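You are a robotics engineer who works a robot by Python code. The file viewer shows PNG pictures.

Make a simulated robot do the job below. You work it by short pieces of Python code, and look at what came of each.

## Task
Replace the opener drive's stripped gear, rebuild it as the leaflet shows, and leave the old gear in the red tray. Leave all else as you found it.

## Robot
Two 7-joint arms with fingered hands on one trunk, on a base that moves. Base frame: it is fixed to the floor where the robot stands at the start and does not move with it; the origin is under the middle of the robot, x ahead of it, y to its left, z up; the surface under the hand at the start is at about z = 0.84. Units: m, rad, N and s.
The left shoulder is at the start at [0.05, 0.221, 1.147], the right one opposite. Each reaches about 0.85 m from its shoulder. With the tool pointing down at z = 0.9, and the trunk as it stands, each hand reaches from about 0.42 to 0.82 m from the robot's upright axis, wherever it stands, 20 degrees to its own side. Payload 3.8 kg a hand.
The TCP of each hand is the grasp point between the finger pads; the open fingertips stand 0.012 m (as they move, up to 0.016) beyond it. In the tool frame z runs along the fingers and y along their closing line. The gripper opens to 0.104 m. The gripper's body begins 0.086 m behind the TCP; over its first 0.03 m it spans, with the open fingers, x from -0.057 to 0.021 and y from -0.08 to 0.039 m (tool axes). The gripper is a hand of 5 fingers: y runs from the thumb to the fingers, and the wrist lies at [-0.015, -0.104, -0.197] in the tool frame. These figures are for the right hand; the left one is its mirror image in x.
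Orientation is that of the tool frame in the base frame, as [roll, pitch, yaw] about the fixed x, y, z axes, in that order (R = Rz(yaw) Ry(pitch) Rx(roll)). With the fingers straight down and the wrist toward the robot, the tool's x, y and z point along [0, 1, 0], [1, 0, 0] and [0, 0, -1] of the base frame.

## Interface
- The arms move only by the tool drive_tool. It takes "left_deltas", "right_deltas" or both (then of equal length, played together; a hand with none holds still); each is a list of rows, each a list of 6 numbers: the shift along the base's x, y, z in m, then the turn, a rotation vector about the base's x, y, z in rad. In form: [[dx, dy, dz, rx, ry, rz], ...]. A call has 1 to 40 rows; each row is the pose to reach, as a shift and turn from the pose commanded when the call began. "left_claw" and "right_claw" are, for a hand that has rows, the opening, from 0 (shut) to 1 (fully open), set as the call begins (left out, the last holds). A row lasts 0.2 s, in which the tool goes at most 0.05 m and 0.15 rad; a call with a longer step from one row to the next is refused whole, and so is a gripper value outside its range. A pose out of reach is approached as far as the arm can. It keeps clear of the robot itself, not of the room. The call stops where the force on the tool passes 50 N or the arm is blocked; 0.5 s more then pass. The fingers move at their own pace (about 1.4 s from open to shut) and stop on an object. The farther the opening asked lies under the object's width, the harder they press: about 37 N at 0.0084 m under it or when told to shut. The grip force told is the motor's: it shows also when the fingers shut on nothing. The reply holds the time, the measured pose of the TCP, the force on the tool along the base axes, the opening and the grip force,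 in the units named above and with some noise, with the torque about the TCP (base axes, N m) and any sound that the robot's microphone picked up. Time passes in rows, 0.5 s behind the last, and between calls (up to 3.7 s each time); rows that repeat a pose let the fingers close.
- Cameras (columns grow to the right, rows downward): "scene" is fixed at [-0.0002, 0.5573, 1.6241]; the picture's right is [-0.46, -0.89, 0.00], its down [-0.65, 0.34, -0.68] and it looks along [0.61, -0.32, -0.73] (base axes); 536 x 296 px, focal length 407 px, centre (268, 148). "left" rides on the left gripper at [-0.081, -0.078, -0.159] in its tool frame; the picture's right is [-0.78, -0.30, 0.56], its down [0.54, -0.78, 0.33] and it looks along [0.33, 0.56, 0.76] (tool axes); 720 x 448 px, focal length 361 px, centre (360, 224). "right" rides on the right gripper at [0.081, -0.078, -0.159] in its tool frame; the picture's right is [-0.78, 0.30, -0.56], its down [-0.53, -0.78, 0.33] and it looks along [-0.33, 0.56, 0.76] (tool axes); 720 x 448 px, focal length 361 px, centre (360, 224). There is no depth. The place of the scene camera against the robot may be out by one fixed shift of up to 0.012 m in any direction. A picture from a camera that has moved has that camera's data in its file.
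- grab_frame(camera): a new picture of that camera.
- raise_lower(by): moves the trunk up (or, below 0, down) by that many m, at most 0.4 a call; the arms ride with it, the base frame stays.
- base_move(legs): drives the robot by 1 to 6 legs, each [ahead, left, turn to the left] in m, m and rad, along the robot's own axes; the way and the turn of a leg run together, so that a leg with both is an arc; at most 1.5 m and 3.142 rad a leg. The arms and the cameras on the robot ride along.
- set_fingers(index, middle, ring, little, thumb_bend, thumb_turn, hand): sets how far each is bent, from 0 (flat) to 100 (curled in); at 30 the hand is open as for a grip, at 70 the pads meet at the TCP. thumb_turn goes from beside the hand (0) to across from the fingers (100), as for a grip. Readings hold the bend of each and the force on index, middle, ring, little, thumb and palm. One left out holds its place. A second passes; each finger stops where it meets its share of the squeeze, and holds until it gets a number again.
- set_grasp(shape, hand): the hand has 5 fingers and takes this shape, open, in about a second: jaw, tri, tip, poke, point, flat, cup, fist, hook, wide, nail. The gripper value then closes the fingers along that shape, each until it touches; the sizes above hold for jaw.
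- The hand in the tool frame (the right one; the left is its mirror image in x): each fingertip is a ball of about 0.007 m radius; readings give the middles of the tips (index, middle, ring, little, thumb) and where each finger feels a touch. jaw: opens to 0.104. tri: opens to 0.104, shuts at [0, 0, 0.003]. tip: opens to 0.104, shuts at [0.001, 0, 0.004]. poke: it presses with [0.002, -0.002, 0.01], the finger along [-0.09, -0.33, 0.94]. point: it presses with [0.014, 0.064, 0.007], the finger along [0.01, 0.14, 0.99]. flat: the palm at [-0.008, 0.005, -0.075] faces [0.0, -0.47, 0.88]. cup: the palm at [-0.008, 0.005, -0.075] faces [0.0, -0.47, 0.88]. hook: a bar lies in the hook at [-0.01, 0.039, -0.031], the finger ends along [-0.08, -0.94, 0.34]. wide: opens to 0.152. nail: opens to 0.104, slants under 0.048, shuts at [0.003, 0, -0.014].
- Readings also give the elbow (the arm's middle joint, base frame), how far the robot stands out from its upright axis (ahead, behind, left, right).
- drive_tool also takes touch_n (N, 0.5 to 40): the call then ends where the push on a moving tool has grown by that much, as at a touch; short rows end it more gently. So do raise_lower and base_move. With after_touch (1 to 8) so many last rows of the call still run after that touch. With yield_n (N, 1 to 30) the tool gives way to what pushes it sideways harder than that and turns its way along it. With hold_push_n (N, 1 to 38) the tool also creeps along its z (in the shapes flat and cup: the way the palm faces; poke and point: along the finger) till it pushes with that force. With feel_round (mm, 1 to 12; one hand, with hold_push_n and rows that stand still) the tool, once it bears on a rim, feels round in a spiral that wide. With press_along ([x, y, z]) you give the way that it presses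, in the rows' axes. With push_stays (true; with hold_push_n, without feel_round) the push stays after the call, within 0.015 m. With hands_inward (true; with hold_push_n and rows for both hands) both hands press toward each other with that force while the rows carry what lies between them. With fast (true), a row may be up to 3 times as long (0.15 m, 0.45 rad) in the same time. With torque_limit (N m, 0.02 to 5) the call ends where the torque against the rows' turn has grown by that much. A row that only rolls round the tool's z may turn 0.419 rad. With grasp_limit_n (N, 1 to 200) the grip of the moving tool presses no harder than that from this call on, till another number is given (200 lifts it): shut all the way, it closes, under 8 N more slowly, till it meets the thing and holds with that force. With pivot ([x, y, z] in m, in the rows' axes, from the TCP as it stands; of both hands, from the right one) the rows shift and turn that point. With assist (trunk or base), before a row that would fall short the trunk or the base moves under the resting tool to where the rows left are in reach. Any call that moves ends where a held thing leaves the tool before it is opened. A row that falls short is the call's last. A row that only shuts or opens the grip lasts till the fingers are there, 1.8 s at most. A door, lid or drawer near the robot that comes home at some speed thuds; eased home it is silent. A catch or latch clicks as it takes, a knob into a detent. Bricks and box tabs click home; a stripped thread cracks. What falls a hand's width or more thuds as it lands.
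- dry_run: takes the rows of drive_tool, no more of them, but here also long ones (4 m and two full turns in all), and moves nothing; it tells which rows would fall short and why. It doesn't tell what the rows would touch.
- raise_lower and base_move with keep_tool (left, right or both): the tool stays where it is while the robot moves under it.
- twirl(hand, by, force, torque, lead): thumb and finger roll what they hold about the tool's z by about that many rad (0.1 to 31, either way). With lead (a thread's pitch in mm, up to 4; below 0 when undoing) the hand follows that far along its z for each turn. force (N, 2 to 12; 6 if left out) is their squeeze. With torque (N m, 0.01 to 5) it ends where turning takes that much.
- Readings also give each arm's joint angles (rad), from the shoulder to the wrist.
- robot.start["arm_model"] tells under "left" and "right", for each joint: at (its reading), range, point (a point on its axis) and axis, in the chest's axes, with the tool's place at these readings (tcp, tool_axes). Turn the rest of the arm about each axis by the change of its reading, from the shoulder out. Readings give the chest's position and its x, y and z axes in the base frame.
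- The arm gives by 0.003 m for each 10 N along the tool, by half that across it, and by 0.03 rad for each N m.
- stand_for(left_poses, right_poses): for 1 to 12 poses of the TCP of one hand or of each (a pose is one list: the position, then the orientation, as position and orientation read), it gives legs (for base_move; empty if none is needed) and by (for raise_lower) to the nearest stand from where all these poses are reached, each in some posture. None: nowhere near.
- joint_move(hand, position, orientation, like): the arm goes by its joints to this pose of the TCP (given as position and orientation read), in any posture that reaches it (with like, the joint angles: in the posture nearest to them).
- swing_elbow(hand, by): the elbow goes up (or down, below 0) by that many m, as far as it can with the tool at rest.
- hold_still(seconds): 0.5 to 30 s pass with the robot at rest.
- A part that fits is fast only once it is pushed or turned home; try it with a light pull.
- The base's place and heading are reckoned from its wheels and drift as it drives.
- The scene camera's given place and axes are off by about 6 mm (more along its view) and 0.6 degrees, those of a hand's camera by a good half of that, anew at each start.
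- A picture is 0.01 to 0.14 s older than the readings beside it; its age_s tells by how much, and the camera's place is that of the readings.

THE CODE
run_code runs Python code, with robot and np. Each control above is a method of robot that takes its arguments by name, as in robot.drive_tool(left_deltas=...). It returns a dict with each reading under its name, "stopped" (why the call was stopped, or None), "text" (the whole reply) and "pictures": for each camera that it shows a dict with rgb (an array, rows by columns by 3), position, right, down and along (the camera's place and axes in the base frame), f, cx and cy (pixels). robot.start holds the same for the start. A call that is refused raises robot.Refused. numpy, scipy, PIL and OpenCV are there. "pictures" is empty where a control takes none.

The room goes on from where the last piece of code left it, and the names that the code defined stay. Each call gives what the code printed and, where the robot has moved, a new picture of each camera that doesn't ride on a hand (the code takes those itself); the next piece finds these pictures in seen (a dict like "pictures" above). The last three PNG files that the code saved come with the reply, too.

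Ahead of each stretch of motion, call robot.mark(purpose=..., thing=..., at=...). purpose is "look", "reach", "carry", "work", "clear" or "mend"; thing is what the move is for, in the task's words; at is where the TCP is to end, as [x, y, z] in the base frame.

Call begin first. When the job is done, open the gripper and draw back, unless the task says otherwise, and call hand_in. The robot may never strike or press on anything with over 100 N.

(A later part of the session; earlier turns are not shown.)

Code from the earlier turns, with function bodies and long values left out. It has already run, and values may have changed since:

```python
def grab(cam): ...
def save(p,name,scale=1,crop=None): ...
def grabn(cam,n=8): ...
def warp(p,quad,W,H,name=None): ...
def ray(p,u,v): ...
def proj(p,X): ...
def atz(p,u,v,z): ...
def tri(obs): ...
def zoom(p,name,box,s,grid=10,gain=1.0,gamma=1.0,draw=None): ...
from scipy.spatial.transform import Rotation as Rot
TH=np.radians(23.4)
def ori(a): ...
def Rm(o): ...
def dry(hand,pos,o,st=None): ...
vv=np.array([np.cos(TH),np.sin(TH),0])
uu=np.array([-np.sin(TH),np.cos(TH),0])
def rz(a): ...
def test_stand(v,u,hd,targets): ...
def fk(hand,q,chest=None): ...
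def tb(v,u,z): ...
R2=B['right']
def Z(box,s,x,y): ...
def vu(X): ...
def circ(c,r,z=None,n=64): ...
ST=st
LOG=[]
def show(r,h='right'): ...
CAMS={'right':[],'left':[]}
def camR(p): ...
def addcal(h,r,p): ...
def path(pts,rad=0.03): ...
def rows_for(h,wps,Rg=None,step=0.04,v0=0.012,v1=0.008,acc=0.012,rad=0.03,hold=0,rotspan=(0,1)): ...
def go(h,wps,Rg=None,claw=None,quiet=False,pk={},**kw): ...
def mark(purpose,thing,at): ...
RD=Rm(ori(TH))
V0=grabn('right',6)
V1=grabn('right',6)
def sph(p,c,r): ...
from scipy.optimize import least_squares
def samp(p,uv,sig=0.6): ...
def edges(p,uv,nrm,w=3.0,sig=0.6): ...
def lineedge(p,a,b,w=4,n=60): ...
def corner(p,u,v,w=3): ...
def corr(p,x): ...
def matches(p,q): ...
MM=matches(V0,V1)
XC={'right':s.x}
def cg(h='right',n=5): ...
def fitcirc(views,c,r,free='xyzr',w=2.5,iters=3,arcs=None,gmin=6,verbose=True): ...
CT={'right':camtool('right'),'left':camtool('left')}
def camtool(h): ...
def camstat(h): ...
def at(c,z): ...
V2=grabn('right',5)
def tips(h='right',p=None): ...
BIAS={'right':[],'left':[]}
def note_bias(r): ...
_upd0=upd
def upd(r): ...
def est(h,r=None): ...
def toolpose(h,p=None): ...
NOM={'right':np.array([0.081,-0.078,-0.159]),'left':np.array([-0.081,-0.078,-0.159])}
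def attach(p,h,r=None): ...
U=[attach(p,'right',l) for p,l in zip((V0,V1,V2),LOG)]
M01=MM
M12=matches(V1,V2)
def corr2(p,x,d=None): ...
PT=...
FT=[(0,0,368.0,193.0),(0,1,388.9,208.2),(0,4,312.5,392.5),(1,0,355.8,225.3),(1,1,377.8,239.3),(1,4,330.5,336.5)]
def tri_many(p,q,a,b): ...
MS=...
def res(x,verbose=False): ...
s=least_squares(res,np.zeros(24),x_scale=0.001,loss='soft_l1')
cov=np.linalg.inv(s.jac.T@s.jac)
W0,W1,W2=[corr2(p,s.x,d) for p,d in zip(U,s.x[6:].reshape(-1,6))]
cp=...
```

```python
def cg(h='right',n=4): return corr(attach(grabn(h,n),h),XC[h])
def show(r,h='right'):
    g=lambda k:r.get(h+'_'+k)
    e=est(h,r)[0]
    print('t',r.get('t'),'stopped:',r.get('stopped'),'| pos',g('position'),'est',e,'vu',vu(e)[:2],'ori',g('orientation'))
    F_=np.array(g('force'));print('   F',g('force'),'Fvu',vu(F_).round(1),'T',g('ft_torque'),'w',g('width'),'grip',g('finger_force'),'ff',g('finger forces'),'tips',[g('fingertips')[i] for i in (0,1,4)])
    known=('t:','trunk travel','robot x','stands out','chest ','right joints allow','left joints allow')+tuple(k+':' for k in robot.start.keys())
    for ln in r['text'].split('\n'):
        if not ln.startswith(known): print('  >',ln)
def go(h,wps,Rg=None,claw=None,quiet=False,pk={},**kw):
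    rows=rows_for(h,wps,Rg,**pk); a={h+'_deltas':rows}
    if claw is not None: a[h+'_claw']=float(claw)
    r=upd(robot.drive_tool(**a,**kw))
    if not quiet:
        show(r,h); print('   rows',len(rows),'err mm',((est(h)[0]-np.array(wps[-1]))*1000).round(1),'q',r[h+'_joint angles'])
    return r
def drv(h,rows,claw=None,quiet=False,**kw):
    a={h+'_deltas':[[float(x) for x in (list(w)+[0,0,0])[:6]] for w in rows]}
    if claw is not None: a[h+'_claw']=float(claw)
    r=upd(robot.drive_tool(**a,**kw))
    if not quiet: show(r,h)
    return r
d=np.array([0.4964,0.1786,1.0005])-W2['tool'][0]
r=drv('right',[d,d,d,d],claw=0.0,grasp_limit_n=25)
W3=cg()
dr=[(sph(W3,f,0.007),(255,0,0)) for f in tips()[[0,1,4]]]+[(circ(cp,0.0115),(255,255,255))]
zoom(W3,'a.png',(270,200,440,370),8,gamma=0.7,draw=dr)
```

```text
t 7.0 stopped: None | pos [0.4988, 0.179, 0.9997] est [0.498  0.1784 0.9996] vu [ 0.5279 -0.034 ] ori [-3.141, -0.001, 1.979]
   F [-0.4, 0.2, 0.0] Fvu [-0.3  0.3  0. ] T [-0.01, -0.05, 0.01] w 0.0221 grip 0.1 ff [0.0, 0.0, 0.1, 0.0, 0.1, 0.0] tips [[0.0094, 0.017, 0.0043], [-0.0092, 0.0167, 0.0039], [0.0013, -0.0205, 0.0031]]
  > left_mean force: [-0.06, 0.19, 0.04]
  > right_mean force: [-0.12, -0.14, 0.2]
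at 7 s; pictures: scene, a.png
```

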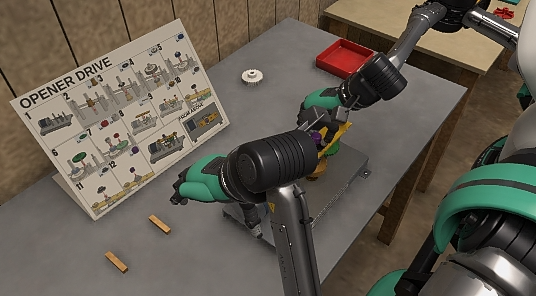

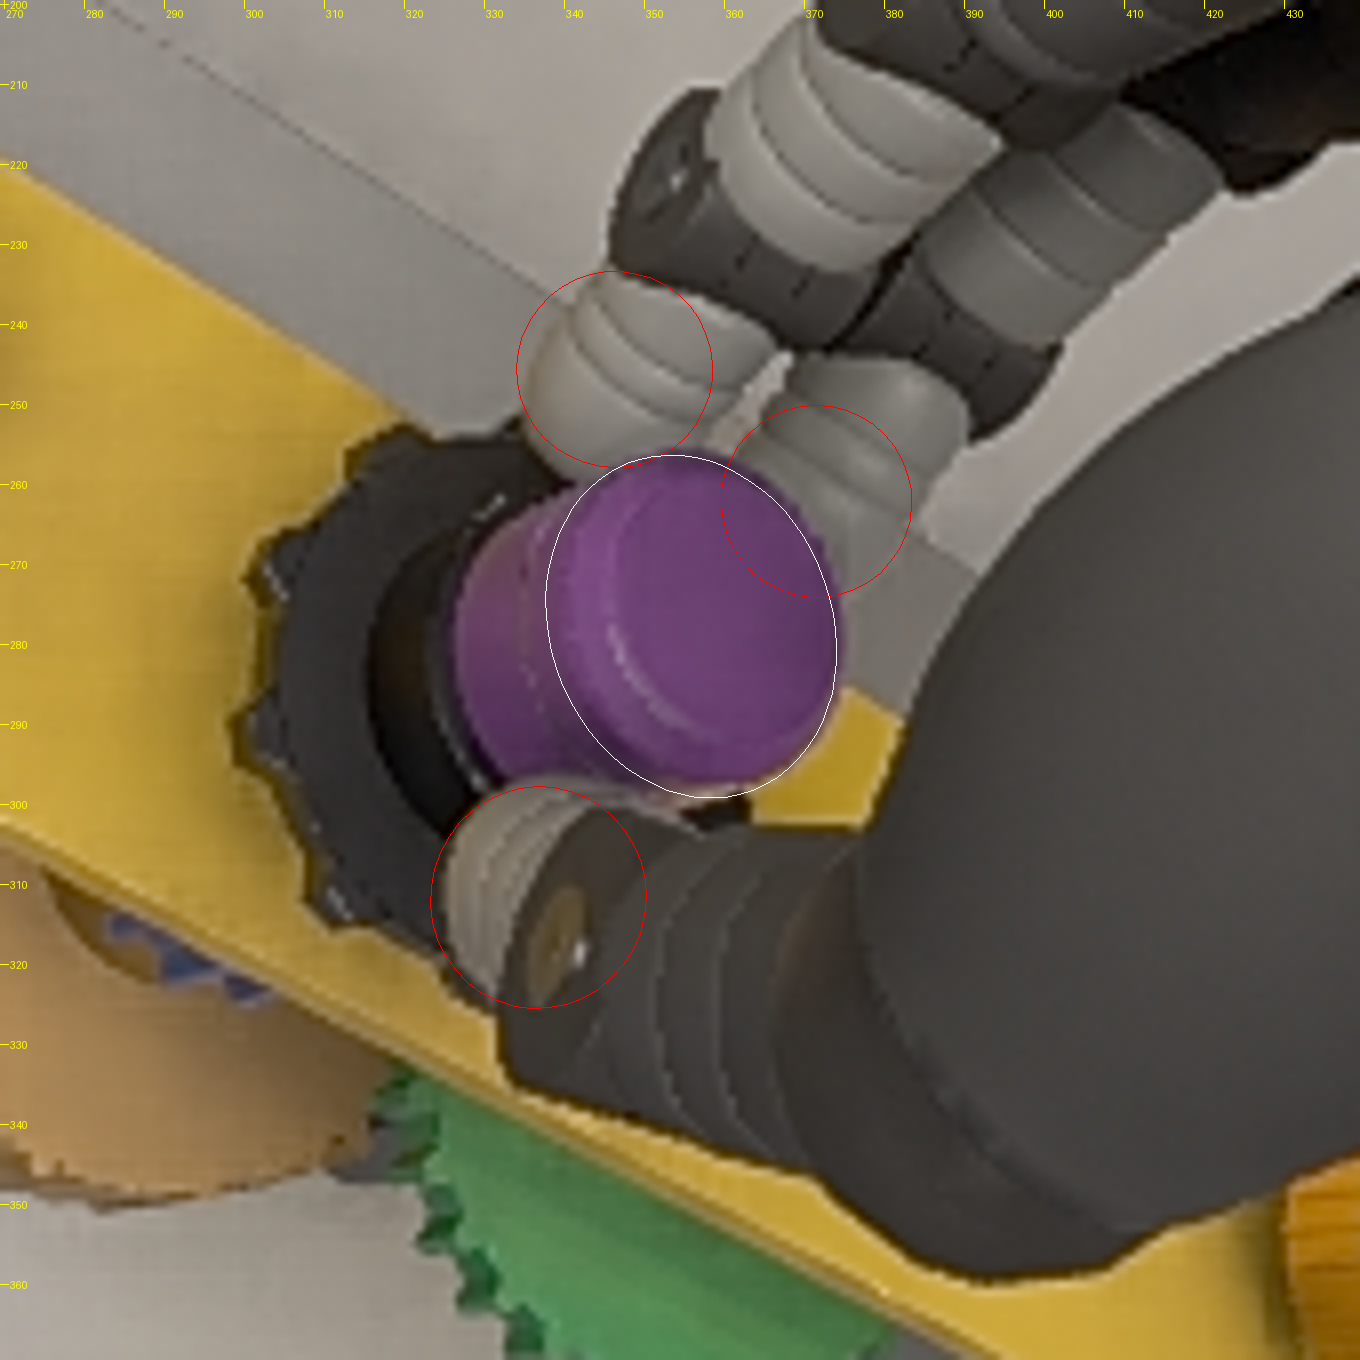

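```python
r=upd(robot.hold_still(seconds=0.5));show(r)
W3=cg()
dr=[(sph(W3,f,0.007),(255,0,0)) for f in tips()[[0,1,4]]]+[(circ(cp,0.0115),(255,255,255))]
zoom(W3,'a.png',(270,200,440,370),8,gamma=0.7,draw=dr)
def circ3(h='right'):
    T_=np.array(ST[h+'_fingertips'])[[0,1,4]]; A_=2*(T_[1:,:2]-T_[0,:2]); b_=(T_[1:,:2]**2).sum(1)-(T_[0,:2]**2).sum(); c=np.linalg.solve(A_,b_)
    tp,Rt=est(h); return c,np.linalg.norm(T_[0,:2]-c)-0.007,tp+Rt@np.r_[c,T_[:,2].mean()]
print(circ3())
```

```text
t 7.6 stopped: None | pos [0.4988, 0.179, 0.9992] est [0.4982 0.1787 0.9992] vu [ 0.5282 -0.0339] ori [-3.141, -0.001, 1.979]
   F [-0.3, -1.1, -0.1] Fvu [-0.7 -0.9 -0.1] T [-0.06, -0.01, 0.03] w 0.016 grip 25.4 ff [7.0, 8.2, 0.1, 0.1, 14.0, 0.0] tips [[0.0088, 0.0125, 0.0021], [-0.0092, 0.0125, 0.0042], [0.0001, -0.0148, 0.0021]]
  > left_mean force: [0.1, -0.22, 0.02]
  > right_mean force: [0.74, 0.57, 0.58]
  > right_touch: [[0.0071, 0.0089, 0.0037], [-0.0053, 0.0106, 0.0112], -, -, [0.0, -0.0125, 0.0024]]
(array([-0.0002,  0.0003]), np.float64(0.008134841695909684), array([0.4986, 0.1786, 0.9964]))
at 8 s; pictures: scene, a.png
```

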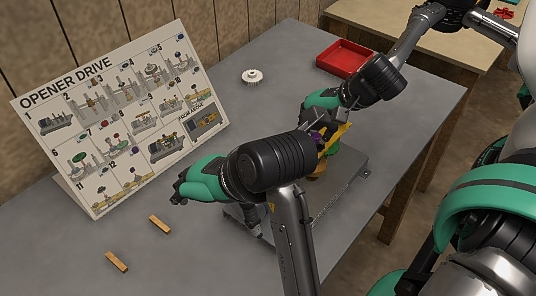

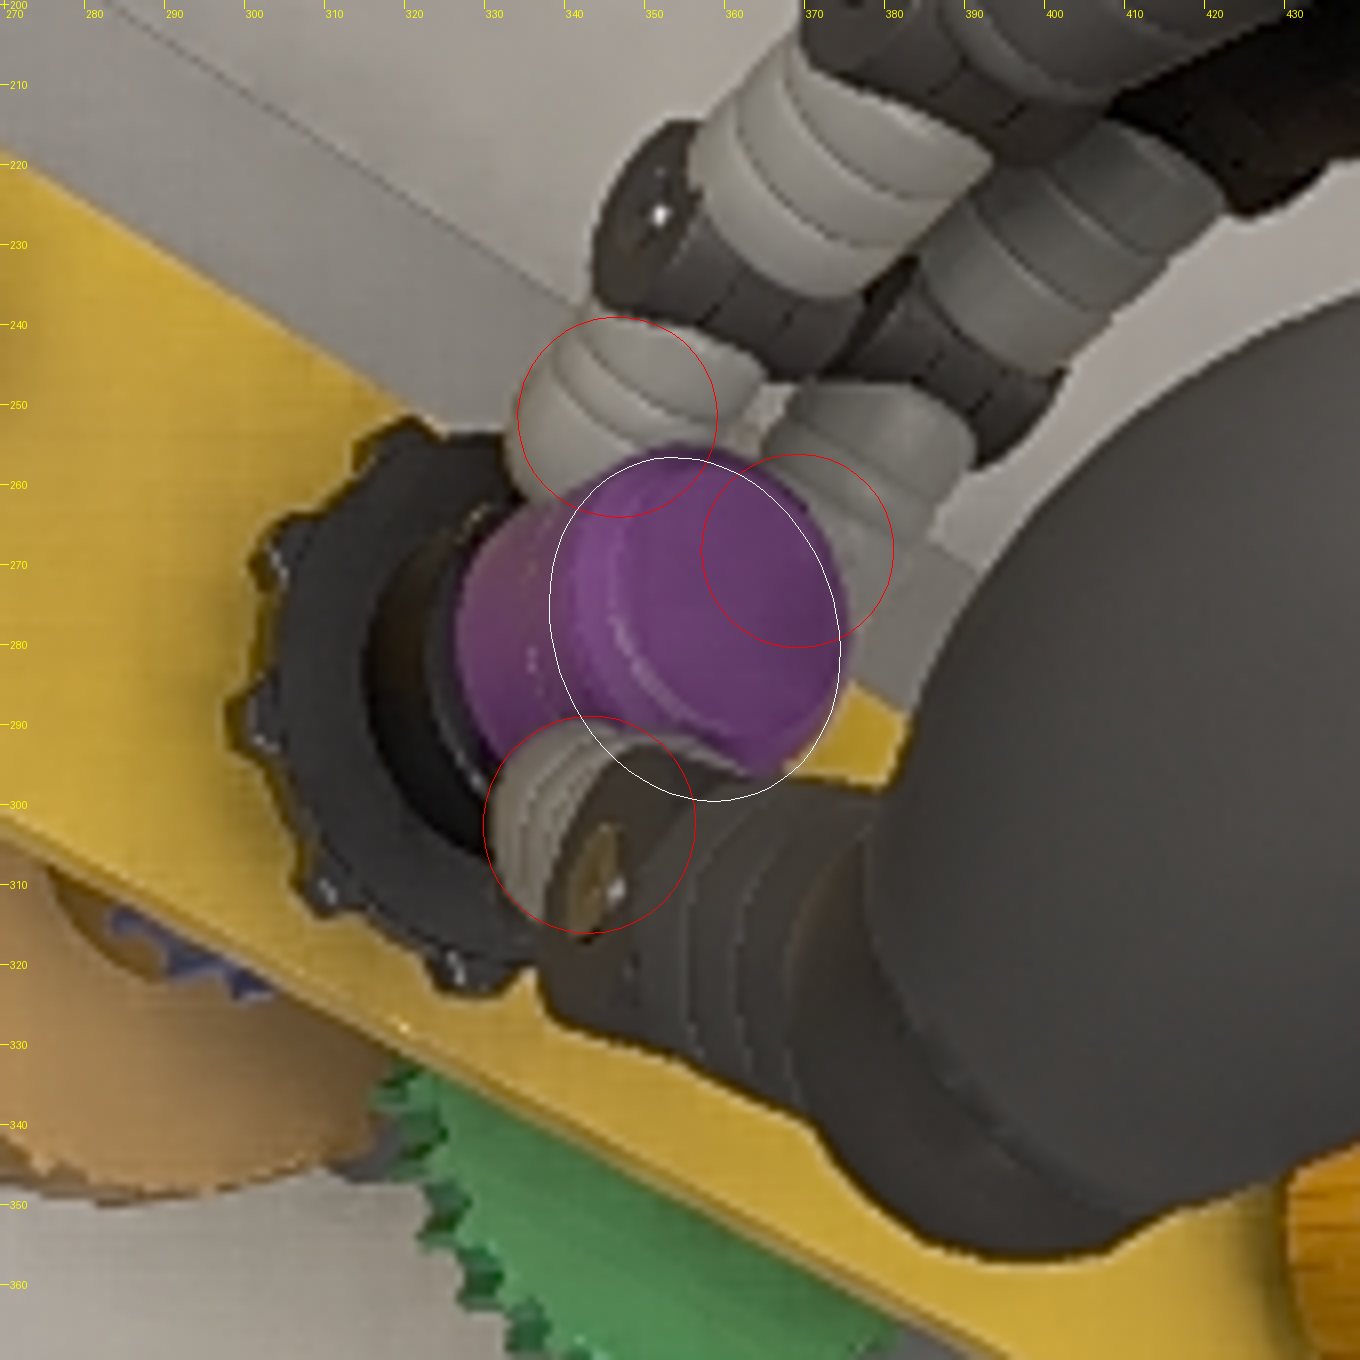

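```python
G={}
G['cap']=dict(p=est('right')[0],W=W3,tips=np.array(ST['right_fingertips']))
mark('work','purple cap',G['cap']['p']+[0,0,0.03])
r=drv('right',[[0,0,z] for z in (0.003,0.007,0.012,0.017,0.022,0.027)],touch_n=18)
W4=cg();zoom(W4,'a.png',(250,200,420,370),8,gamma=0.7)
```

```text
t 9.2 stopped: None | pos [0.4966, 0.1799, 1.0254] est [0.4966 0.1794 1.0267] vu [ 0.527  -0.0325] ori [-3.141, -0.003, 1.979]
   F [0.3, 0.5, 0.2] Fvu [0.5 0.3 0.2] T [-0.01, -0.01, -0.01] w 0.0104 grip 25.3 ff [15.7, 16.2, 0.0, 0.1, 20.4, 0.1] tips [[0.0114, 0.0118, 0.0042], [-0.0084, 0.0096, 0.0024], [0.0, -0.0112, 0.0008]]
  > right_touch: [[0.0095, 0.0103, 0.0037], [-0.0057, 0.0081, 0.0041], -, -, [0.0007, -0.0101, 0.0014]]
  > heard: pop
at 9 s; pictures: scene, a.png
```

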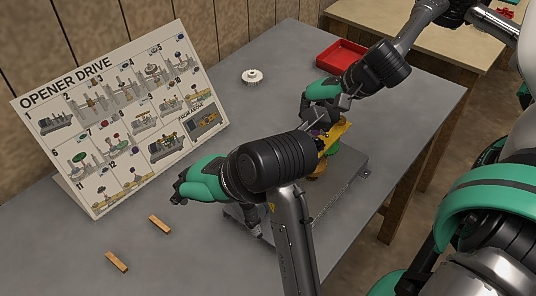

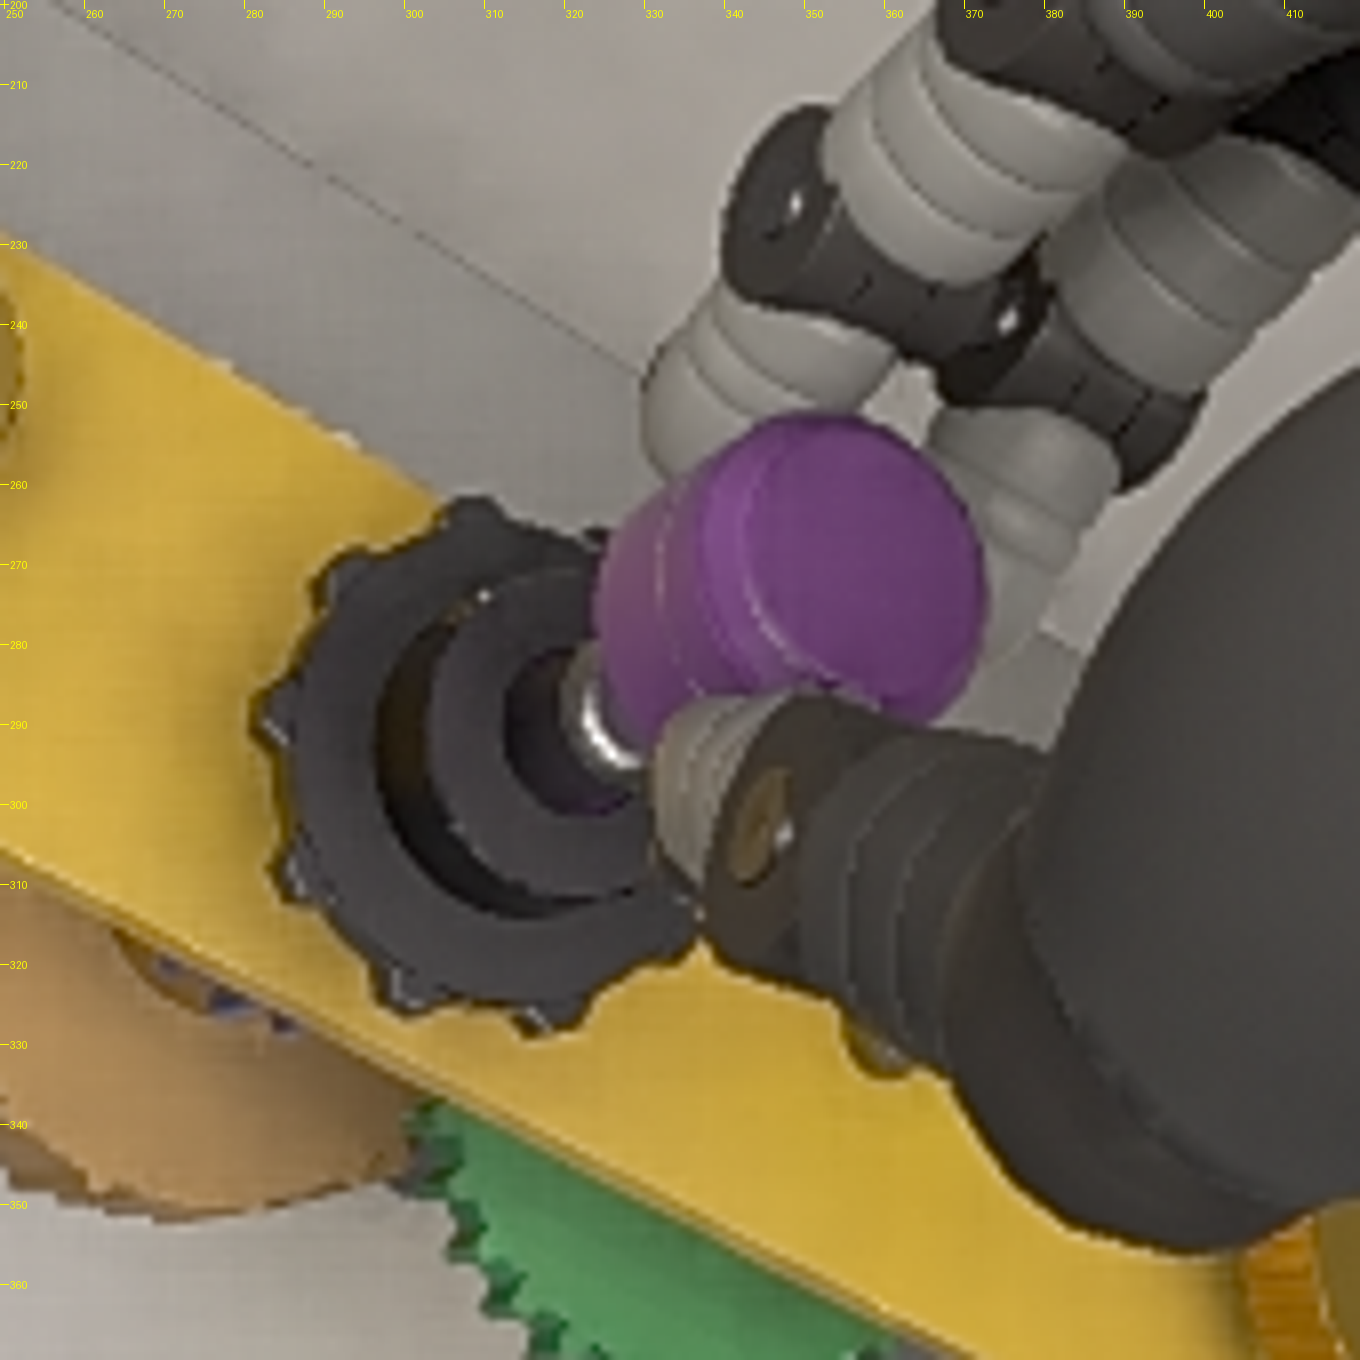

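```python
SLOT={'cap':tb(0.73,-0.36,0),'sprocket':tb(0.73,-0.30,0),'bearing':tb(0.73,-0.24,0),'nutL':tb(0.73,-0.18,0),'nutR':tb(0.64,-0.37,0),'grey':tb(0.64,-0.32,0),'red':tb(0.64,-0.27,0),'green':tb(0.55,-0.36,0),'blue':tb(0.55,-0.28,0)}
def dryw(h,wps,Rg=None,**pk):
    t=robot.dry_run(**{h+'_deltas':rows_for(h,wps,Rg,**pk)})['text'].split('\n')[0]; print('dry:',t[:300]); return t.startswith('every row')
s_=SLOT['cap']; p=est('right')[0]
wps=[at(p,1.045),at(p+(s_-at(p,0))*0.45,1.035),at(s_,0.93),at(s_,0.868)]
for k,v in SLOT.items(): dryw('right',[at(p,1.045),at(v,0.95),at(v,0.85)],RD)
if dryw('right',wps,RD):
    mark('carry','purple cap',at(s_,0.853))
    r=go('right',wps,RD,pk=dict(step=0.045,rad=0.05))
    W5=cg();save(W5,'a.png',2)
```

```text
dry: every row is in reach
dry: every row is in reach
dry: every row is in reach
dry: every row is in reach
dry: every row is in reach
dry: every row is in reach
dry: every row is in reach
dry: every row is in reach
dry: every row is in reach
dry: every row is in reach
t 12.5 stopped: None | pos [0.8121, -0.0423, 0.8703] est [ 0.8121 -0.0423  0.8703] vu [ 0.7285 -0.3613] ori [3.141, 0.006, 1.981]
   F [-0.1, 0.1, -1.3] Fvu [-0.1  0.1 -1.3] T [-0.01, 0.0, -0.04] w 0.0116 grip 18.0 ff [9.3, 5.8, 0.0, 0.0, 12.3, 0.1] tips [[0.0091, 0.0108, 0.0032], [-0.0089, 0.012, 0.0041], [-0.0073, -0.0122, 0.0008]]
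  > right_touch: [[0.0068, 0.0081, 0.0036], [-0.0078, 0.0076, 0.0039], -, -, [-0.0062, -0.01, 0.0004]]
   rows 14 err mm [-0.8 -1.8  2.3] q [1.539, 0.922, -1.578, 1.566, -2.145, 0.946, -2.309]
at 12 s; pictures: scene, a.png
```

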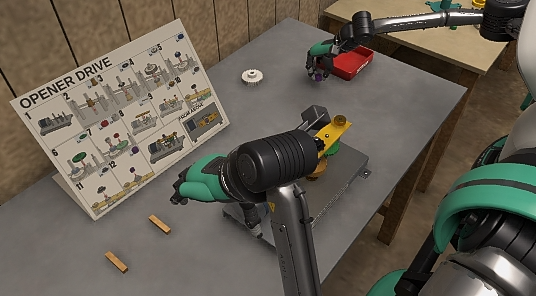

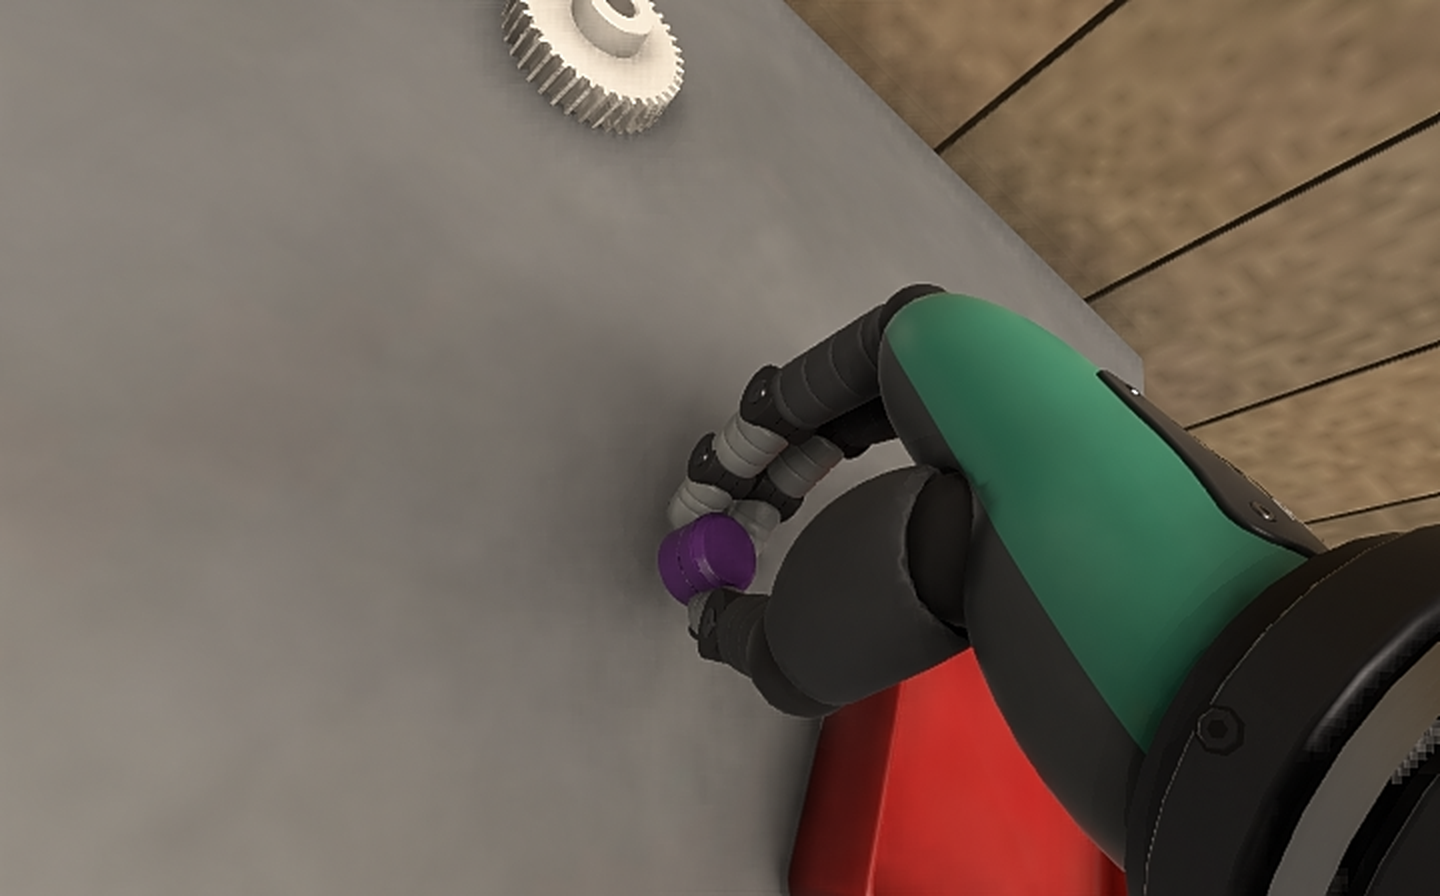

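```python
zoom(W5,'b.png',(300,220,420,340),10,gamma=0.7)
r=drv('right',[[0,0,-z] for z in (0.005,0.010,0.014,0.018,0.022,0.026)],touch_n=2.5,grasp_limit_n=10)
W6=cg();zoom(W6,'a.png',(300,220,420,340),10,gamma=0.7)
```

```text
t 14.2 stopped: stopped in row 6 (right hand): the force on the tool changed by as much as was asked; the commanded pose now lies on the row's line, as far along as the tool got | pos [0.8144, -0.0393, 0.8529] est [ 0.8142 -0.0396  0.8532] vu [ 0.7315 -0.3597] ori [3.14, 0.006, 1.981]
   F [-0.2, -1.3, 1.3] Fvu [-0.7 -1.1  1.3] T [0.02, -0.04, 0.02] w 0.012 grip 8.4 ff [7.8, 1.0, 0.0, 0.0, 7.1, 0.1] tips [[0.0087, 0.0126, 0.0041], [-0.0094, 0.011, 0.0047], [-0.0003, -0.0143, 0.0017]]
  > right_touch: [[0.0082, 0.0108, 0.0051], [-0.0055, 0.0069, 0.003], -, -, [-0.0006, -0.0118, 0.0024]]
  > stopped in row 6 (right hand): the force on the tool changed by as much as was asked; the commanded pose now lies on the row's line, as far along as the tool got
at 14 s; pictures: scene, b.png, a.png
```

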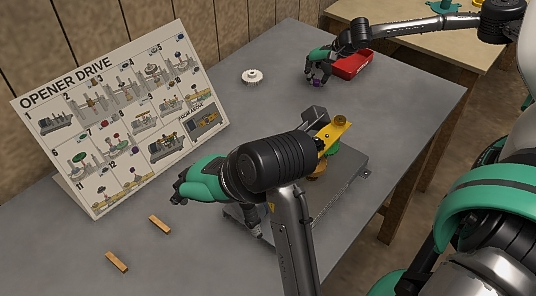

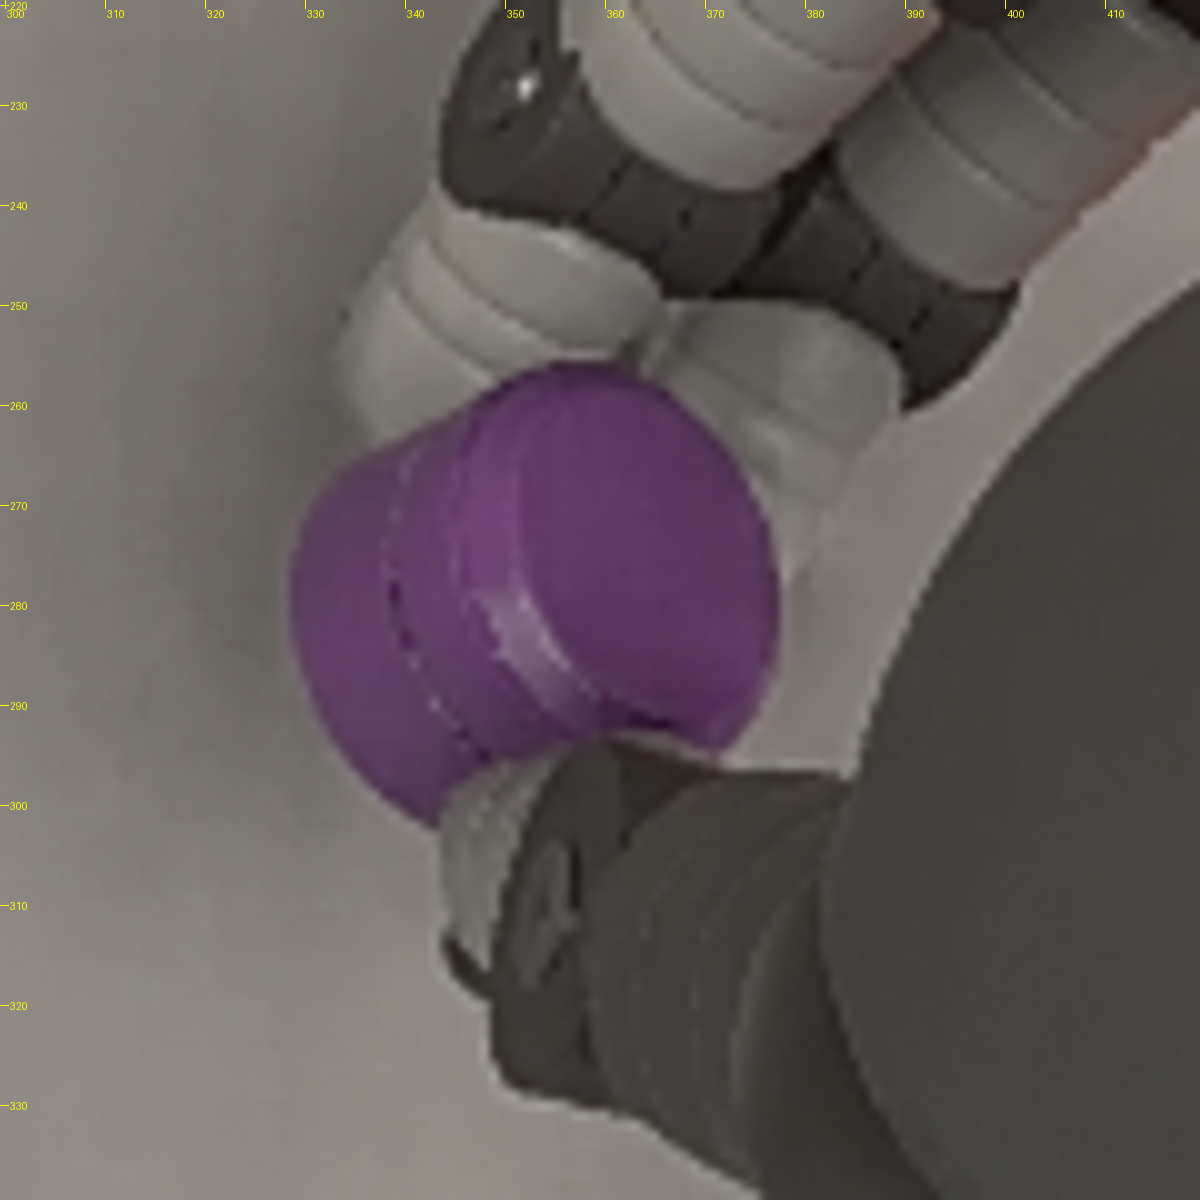

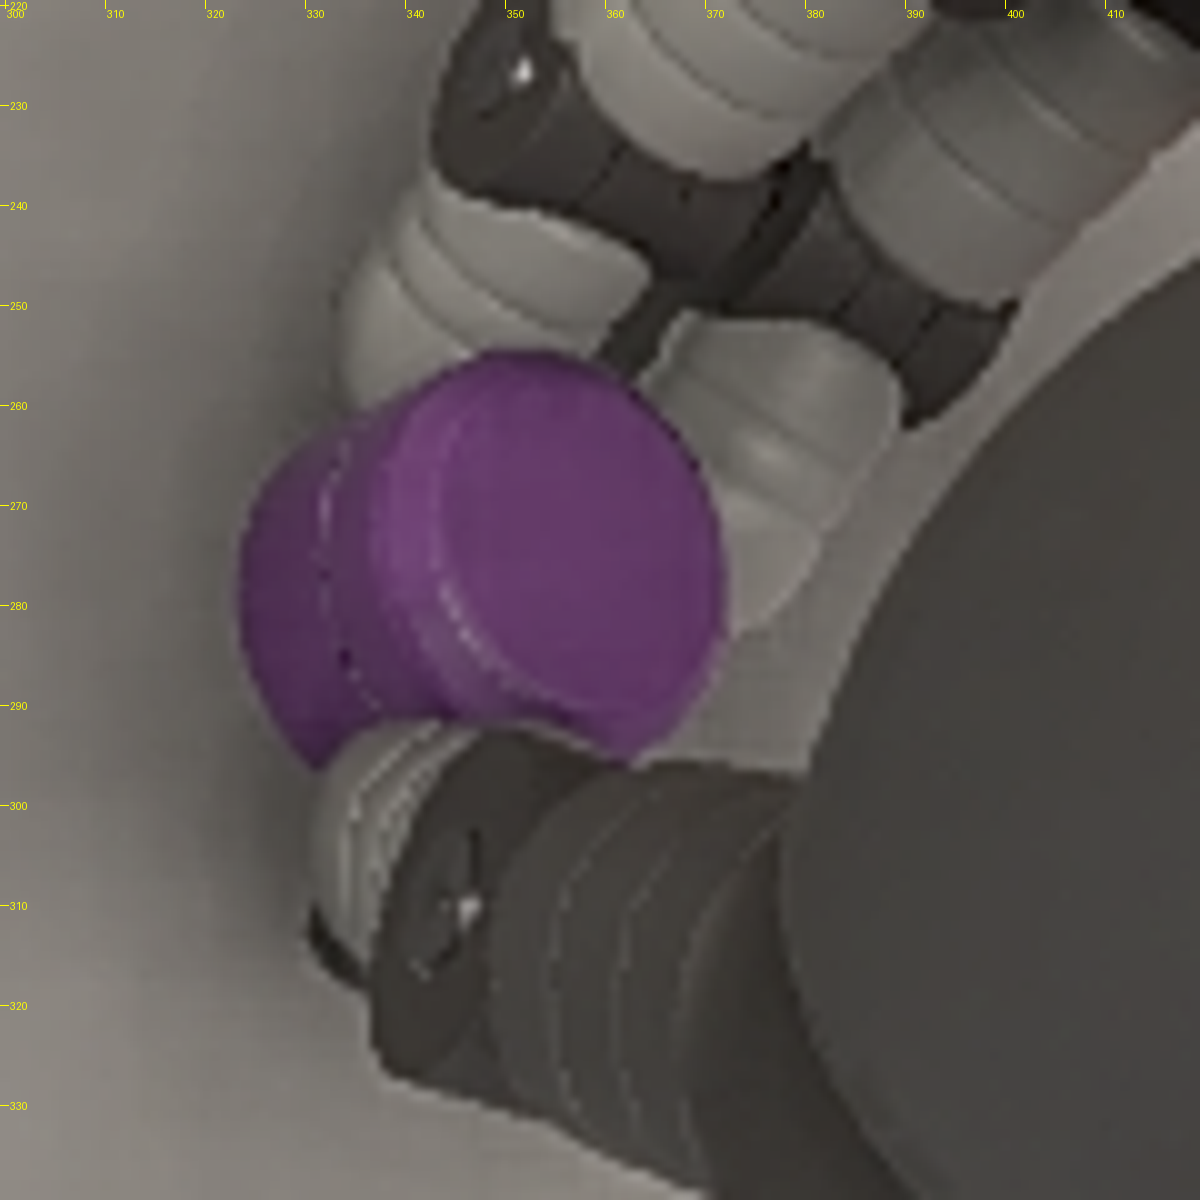

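```python
PARK={}
PARK['cap']=dict(p=est('right')[0],W=W6,tips=np.array(ST['right_fingertips']))
MAIN=tb(0.5272,-0.0338,0)
def release_go(h,wps,Rg,claw,pk={},**kw):
    rows=[[0.]*6]+rows_for(h,wps,Rg,**pk)
    r=upd(robot.drive_tool(**{h+'_deltas':rows,h+'_claw':float(claw)},**kw)); show(r,h); print('   rows',len(rows),'err mm',((est(h)[0]-np.array(wps[-1]))*1000).round(1),'q',r[h+'_joint angles']); return r
p=est('right')[0]
mark('clear','purple cap',at(p,0.885))
release_go('right',[at(p,0.885)],RD,0.42)
W7=cg()
mark('reach','black sprocket',at(MAIN,0.99))
p=est('right')[0]
r=go('right',[at(p,0.93),at(MAIN+(p-MAIN)*0.5,1.04),at(MAIN,1.045),at(MAIN,1.02)],RD,pk=dict(step=0.045,rad=0.05,v1=0.006))
W8=cg();zoom(W8,'a.png',(250,200,420,370),8,gamma=0.7);zoom(W7,'b.png',(270,220,420,350),8,gamma=0.7)
```

```text
t 17.1 stopped: None | pos [0.814, -0.0398, 0.8819] est [ 0.8141 -0.0398  0.8826] vu [ 0.7313 -0.3598] ori [-3.136, -0.002, 1.981]
   F [-0.1, 0.0, -0.1] Fvu [-0.1  0.  -0.1] T [-0.02, 0.01, -0.01] w 0.0426 grip 0.1 ff [0.0, 0.0, 0.0, 0.0, 0.2, 0.0] tips [[0.008, 0.0298, 0.004], [-0.0094, 0.0286, 0.0041], [0.0, -0.0299, 0.0026]]
   rows 4 err mm [-0.1 -0.1 -2.4] q [1.555, 0.918, -1.559, 1.559, -2.112, 0.972, -2.335]
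t 20.3 stopped: None | pos [0.4966, 0.1758, 1.0205] est [0.4967 0.1765 1.0212] vu [ 0.526  -0.0353] ori [3.14, -0.002, 1.975]
   F [-0.2, -0.1, -0.1] Fvu [-0.2 -0.  -0.1] T [-0.03, -0.02, -0.03] w 0.0426 grip 0.1 ff [0.0, 0.0, 0.1, 0.0, 0.1, 0.0] tips [[0.008, 0.0298, 0.004], [-0.0094, 0.0286, 0.0041], [0.0, -0.0299, 0.0026]]
   rows 14 err mm [-0.5 -1.9  1.2] q [1.847, 0.26, -1.485, 1.958, -2.049, 1.703, -1.494]
at 20 s; pictures: scene, a.png, b.png
```

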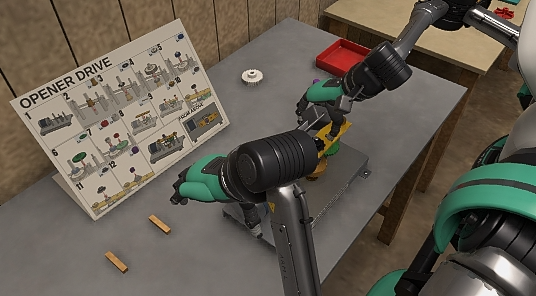

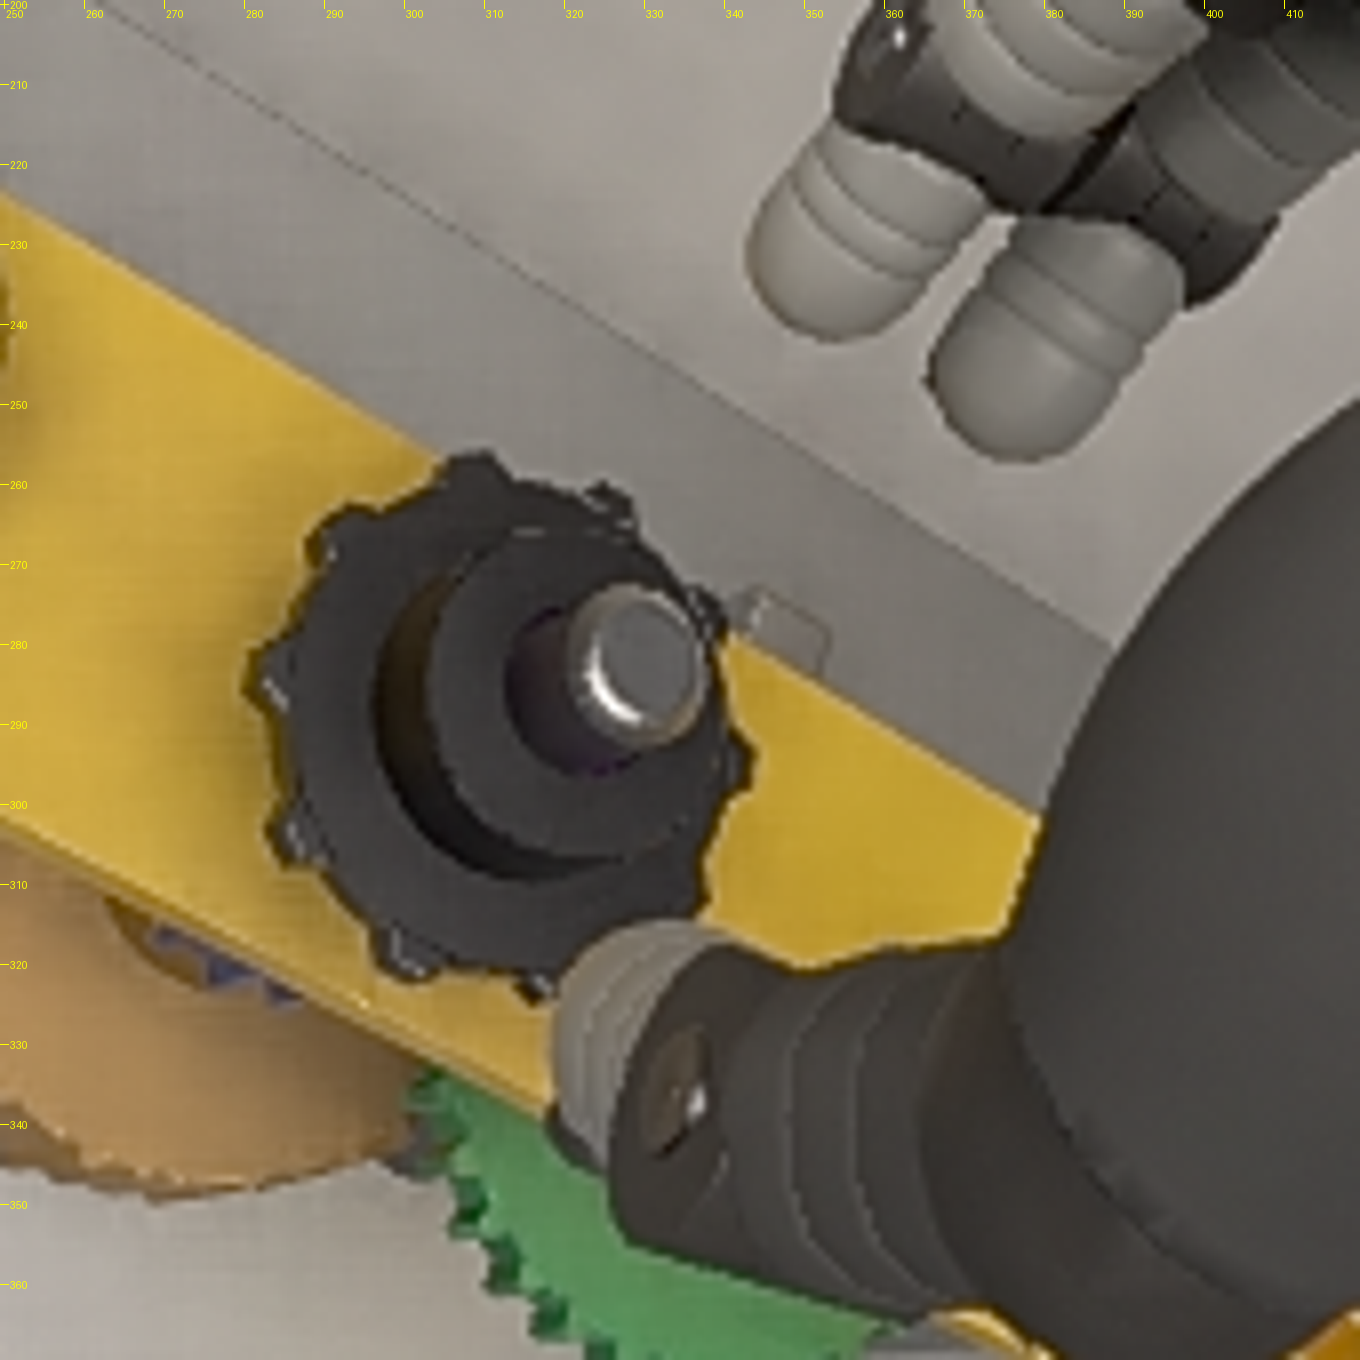

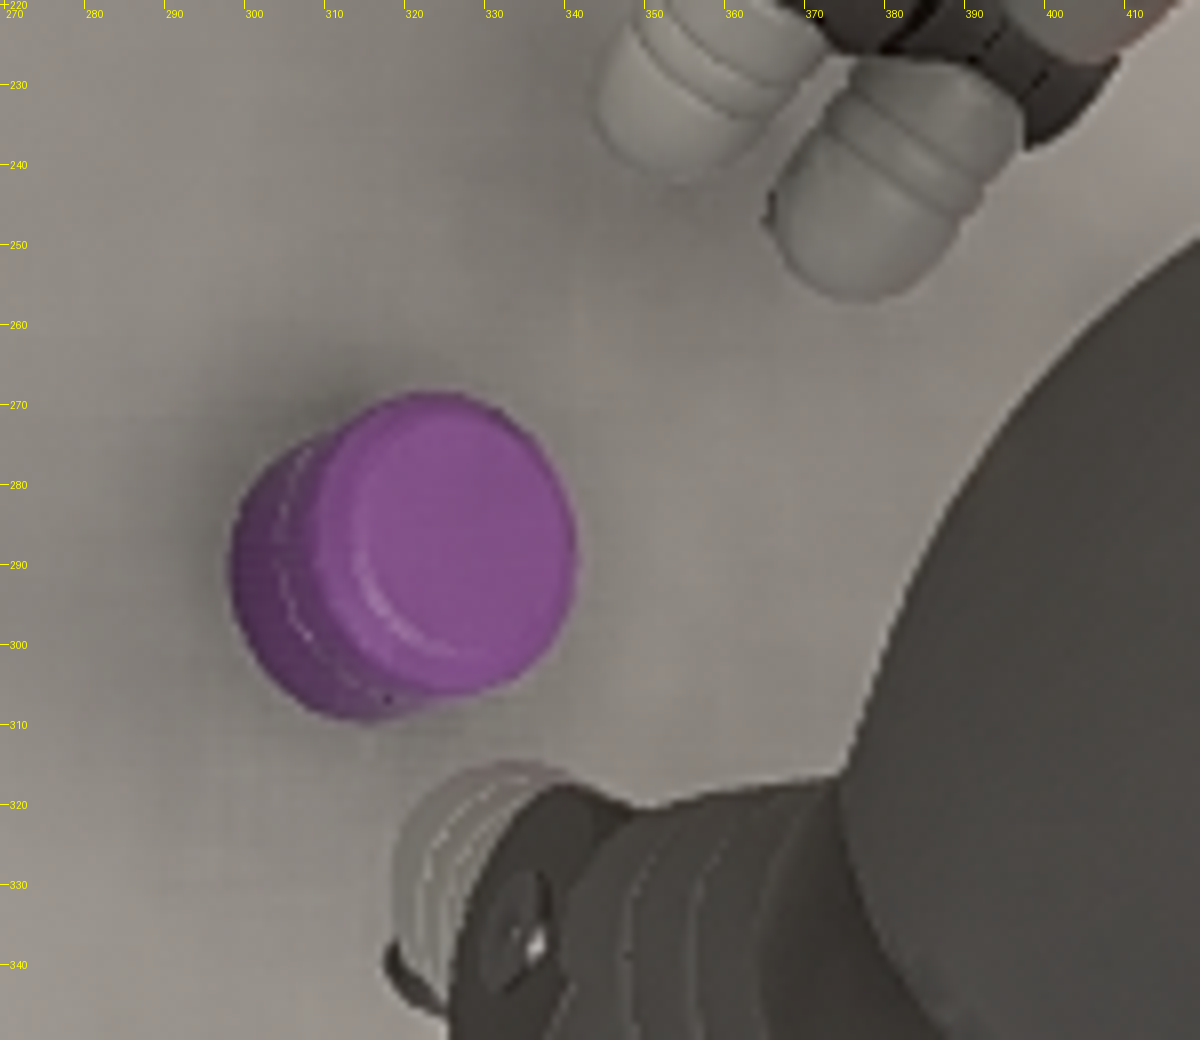

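```python
CMD={'right':[np.array([0.4965,0.1776,1.0202]),Rm([np.pi-0.003,0,1.975])],'left':[est('left')[0],Rm(ori(TH))]}
_res0=res
def res(x,verbose=False):
    out=list(_res0(x,verbose)); D=x[6:].reshape(-1,6); C=[corr2(p,x,d) for p,d in zip(U,D)]
    X=tri([(C[i],u,v) for i,u,v in PT['cap']])[0]; Lf=tri([(C[i],u,v) for i,u,v in PT['leaf']])[0]
    out+=[(X@vv-0.5274)/0.0005,(X@uu+0.034)/0.0005,(Lf[2]-0.8425)/0.002]
    return np.array(out)
s=least_squares(res,s.x,x_scale=0.001,loss='soft_l1');print(s.x[:3]*1000,np.degrees(s.x[3:6]),s.cost);res(s.x,True)
def recorr(W,h='right'):
    q=dict(W); tp,Rt=W['tool']; q['position']=tp+Rt@NOM[h]; q['right'],q['down'],q['along']=(Rt@CT[h][1]).T; q['cx'],q['cy']=360.,224.; return corr(q,XC[h])
XC['right']=s.x[:6]
W0,W1,W2=[corr2(p,s.x,d) for p,d in zip(U,s.x[6:].reshape(-1,6))]
W3,W4,W5,W6,W7,W8=[recorr(w) for w in (W3,W4,W5,W6,W7,W8)]
cp=fitcirc([W0,W1,W2],tri([(W0,159,252.6),(W1,316,298.2),(W2,360,276.7)])[0]-[0,0,0.002],0.0115,arcs=[[(110,250)],[(110,250)],[(110,250)]])
MAIN=at(cp,0)
def zfor(p,c,u,v):
    o,d=ray(p,u,v); t=((np.array(c[:2])-o[:2])@d[:2])/(d[:2]@d[:2]); X=o+t*d; return X[2],np.round((X[:2]-c[:2])*1000,1)
print('shaft top',zfor(W8,MAIN,330,282.3),'hub top',zfor(W8,MAIN,321.3,286))
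zt=zfor(W8,MAIN,330,282.3)[0]
a1=fitcirc([W8],atz(W8,330,282.3,zt),0.0045,free='xyr',w=1.5)
zh=zfor(W8,MAIN,321.3,286)[0]
a2=fitcirc([W8],atz(W8,321.3,286,zh),0.013,free='xyr',gmin=2)
a3=fitcirc([W8],a2[:3]-[0,0,0.008],a2[3],free='z',arcs=[[(-70,70)]],gmin=2,w=3)
a4=fitcirc([W8],a2[:3]-[0,0,0.0],0.0065,free='r',arcs=[[(-70,70)]],gmin=2,w=3)
dr=[(circ(a,a[3]),(255,0,0)) for a in (a1,a2,a3,a4)]+[(circ(a3,0.019),(0,255,0)),(circ(a3,0.0225),(0,255,0)),(circ(a3,0.019,a3[2]-0.004),(0,255,255))]
zoom(W8,'a.png',(270,240,370,340),12,gamma=0.6,draw=dr)
cpk=fitcirc([W7],atz(W7,325.5,287,0.8565),0.0115,free='xyr',arcs=[[(110,250)]])
```

```text
[ 1.0629  5.8322 -3.3764] [-0.0312 -0.2552 -0.0076] 231.5557890294736
tip [ 0.2045 -0.2214]
tip [ 0.809  -1.0065]
tip [-1.3661 -1.5551]
tip [-1.2566  0.1147]
tip [0.2901 0.9729]
tip [-1.1294  4.5127]
nutL [0.4727 0.2354 0.9799] [0.5273 0.0283 0.9799] [ 0.0124 -0.0507 -0.0017  0.0262 -0.0108  0.0345]
brFL [0.486  0.2609 0.9641] [0.5497 0.0464 0.9641] [ 0.0902 -0.1075  0.0879  0.3246 -0.1965 -0.2539]
brNL [0.4453 0.2432 0.9639] [0.5053 0.0463 0.9639] [-0.0719  0.0684  0.1939 -0.1348 -0.1606  0.0637]
leaf [0.7747 0.2661 0.8422] [ 0.8166 -0.0635  0.8422] [-0.0228  0.13    0.0287 -0.1328]
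cap [0.4974 0.1784 1.0048] [ 0.5273 -0.0338  1.0048] [-0.1974  0.4924  0.3073 -0.1568 -0.1884 -0.4619]
circle [0.4975 0.1785 1.0028 0.0115] vu [ 0.5275 -0.0338  1.0028] med 0.2 n 141
shaft top (np.float64(0.9970905942612837), array([0.3, 0.8])) hub top (np.float64(0.9862212396635344), array([0.3, 0.8]))
circle [0.4979 0.1788 0.9971 0.0052] vu [ 0.528  -0.0337  0.9971] med 0.36 n 87
circle [0.4985 0.1789 0.9862 0.0131] vu [ 0.5285 -0.0338  0.9862] med 0.54 n 89
circle [0.4985 0.1789 0.9761 0.0131] vu [ 0.5285 -0.0338  0.9761] med 0.1 n 47
circle [0.4985 0.1789 0.9862 0.0068] vu [ 0.5285 -0.0338  0.9862] med 0.1 n 47
circle [ 0.8115 -0.0375  0.8565  0.0113] vu [ 0.7299 -0.3567  0.8565] med 0.1 n 47
at 20 s; pictures: a.png
```

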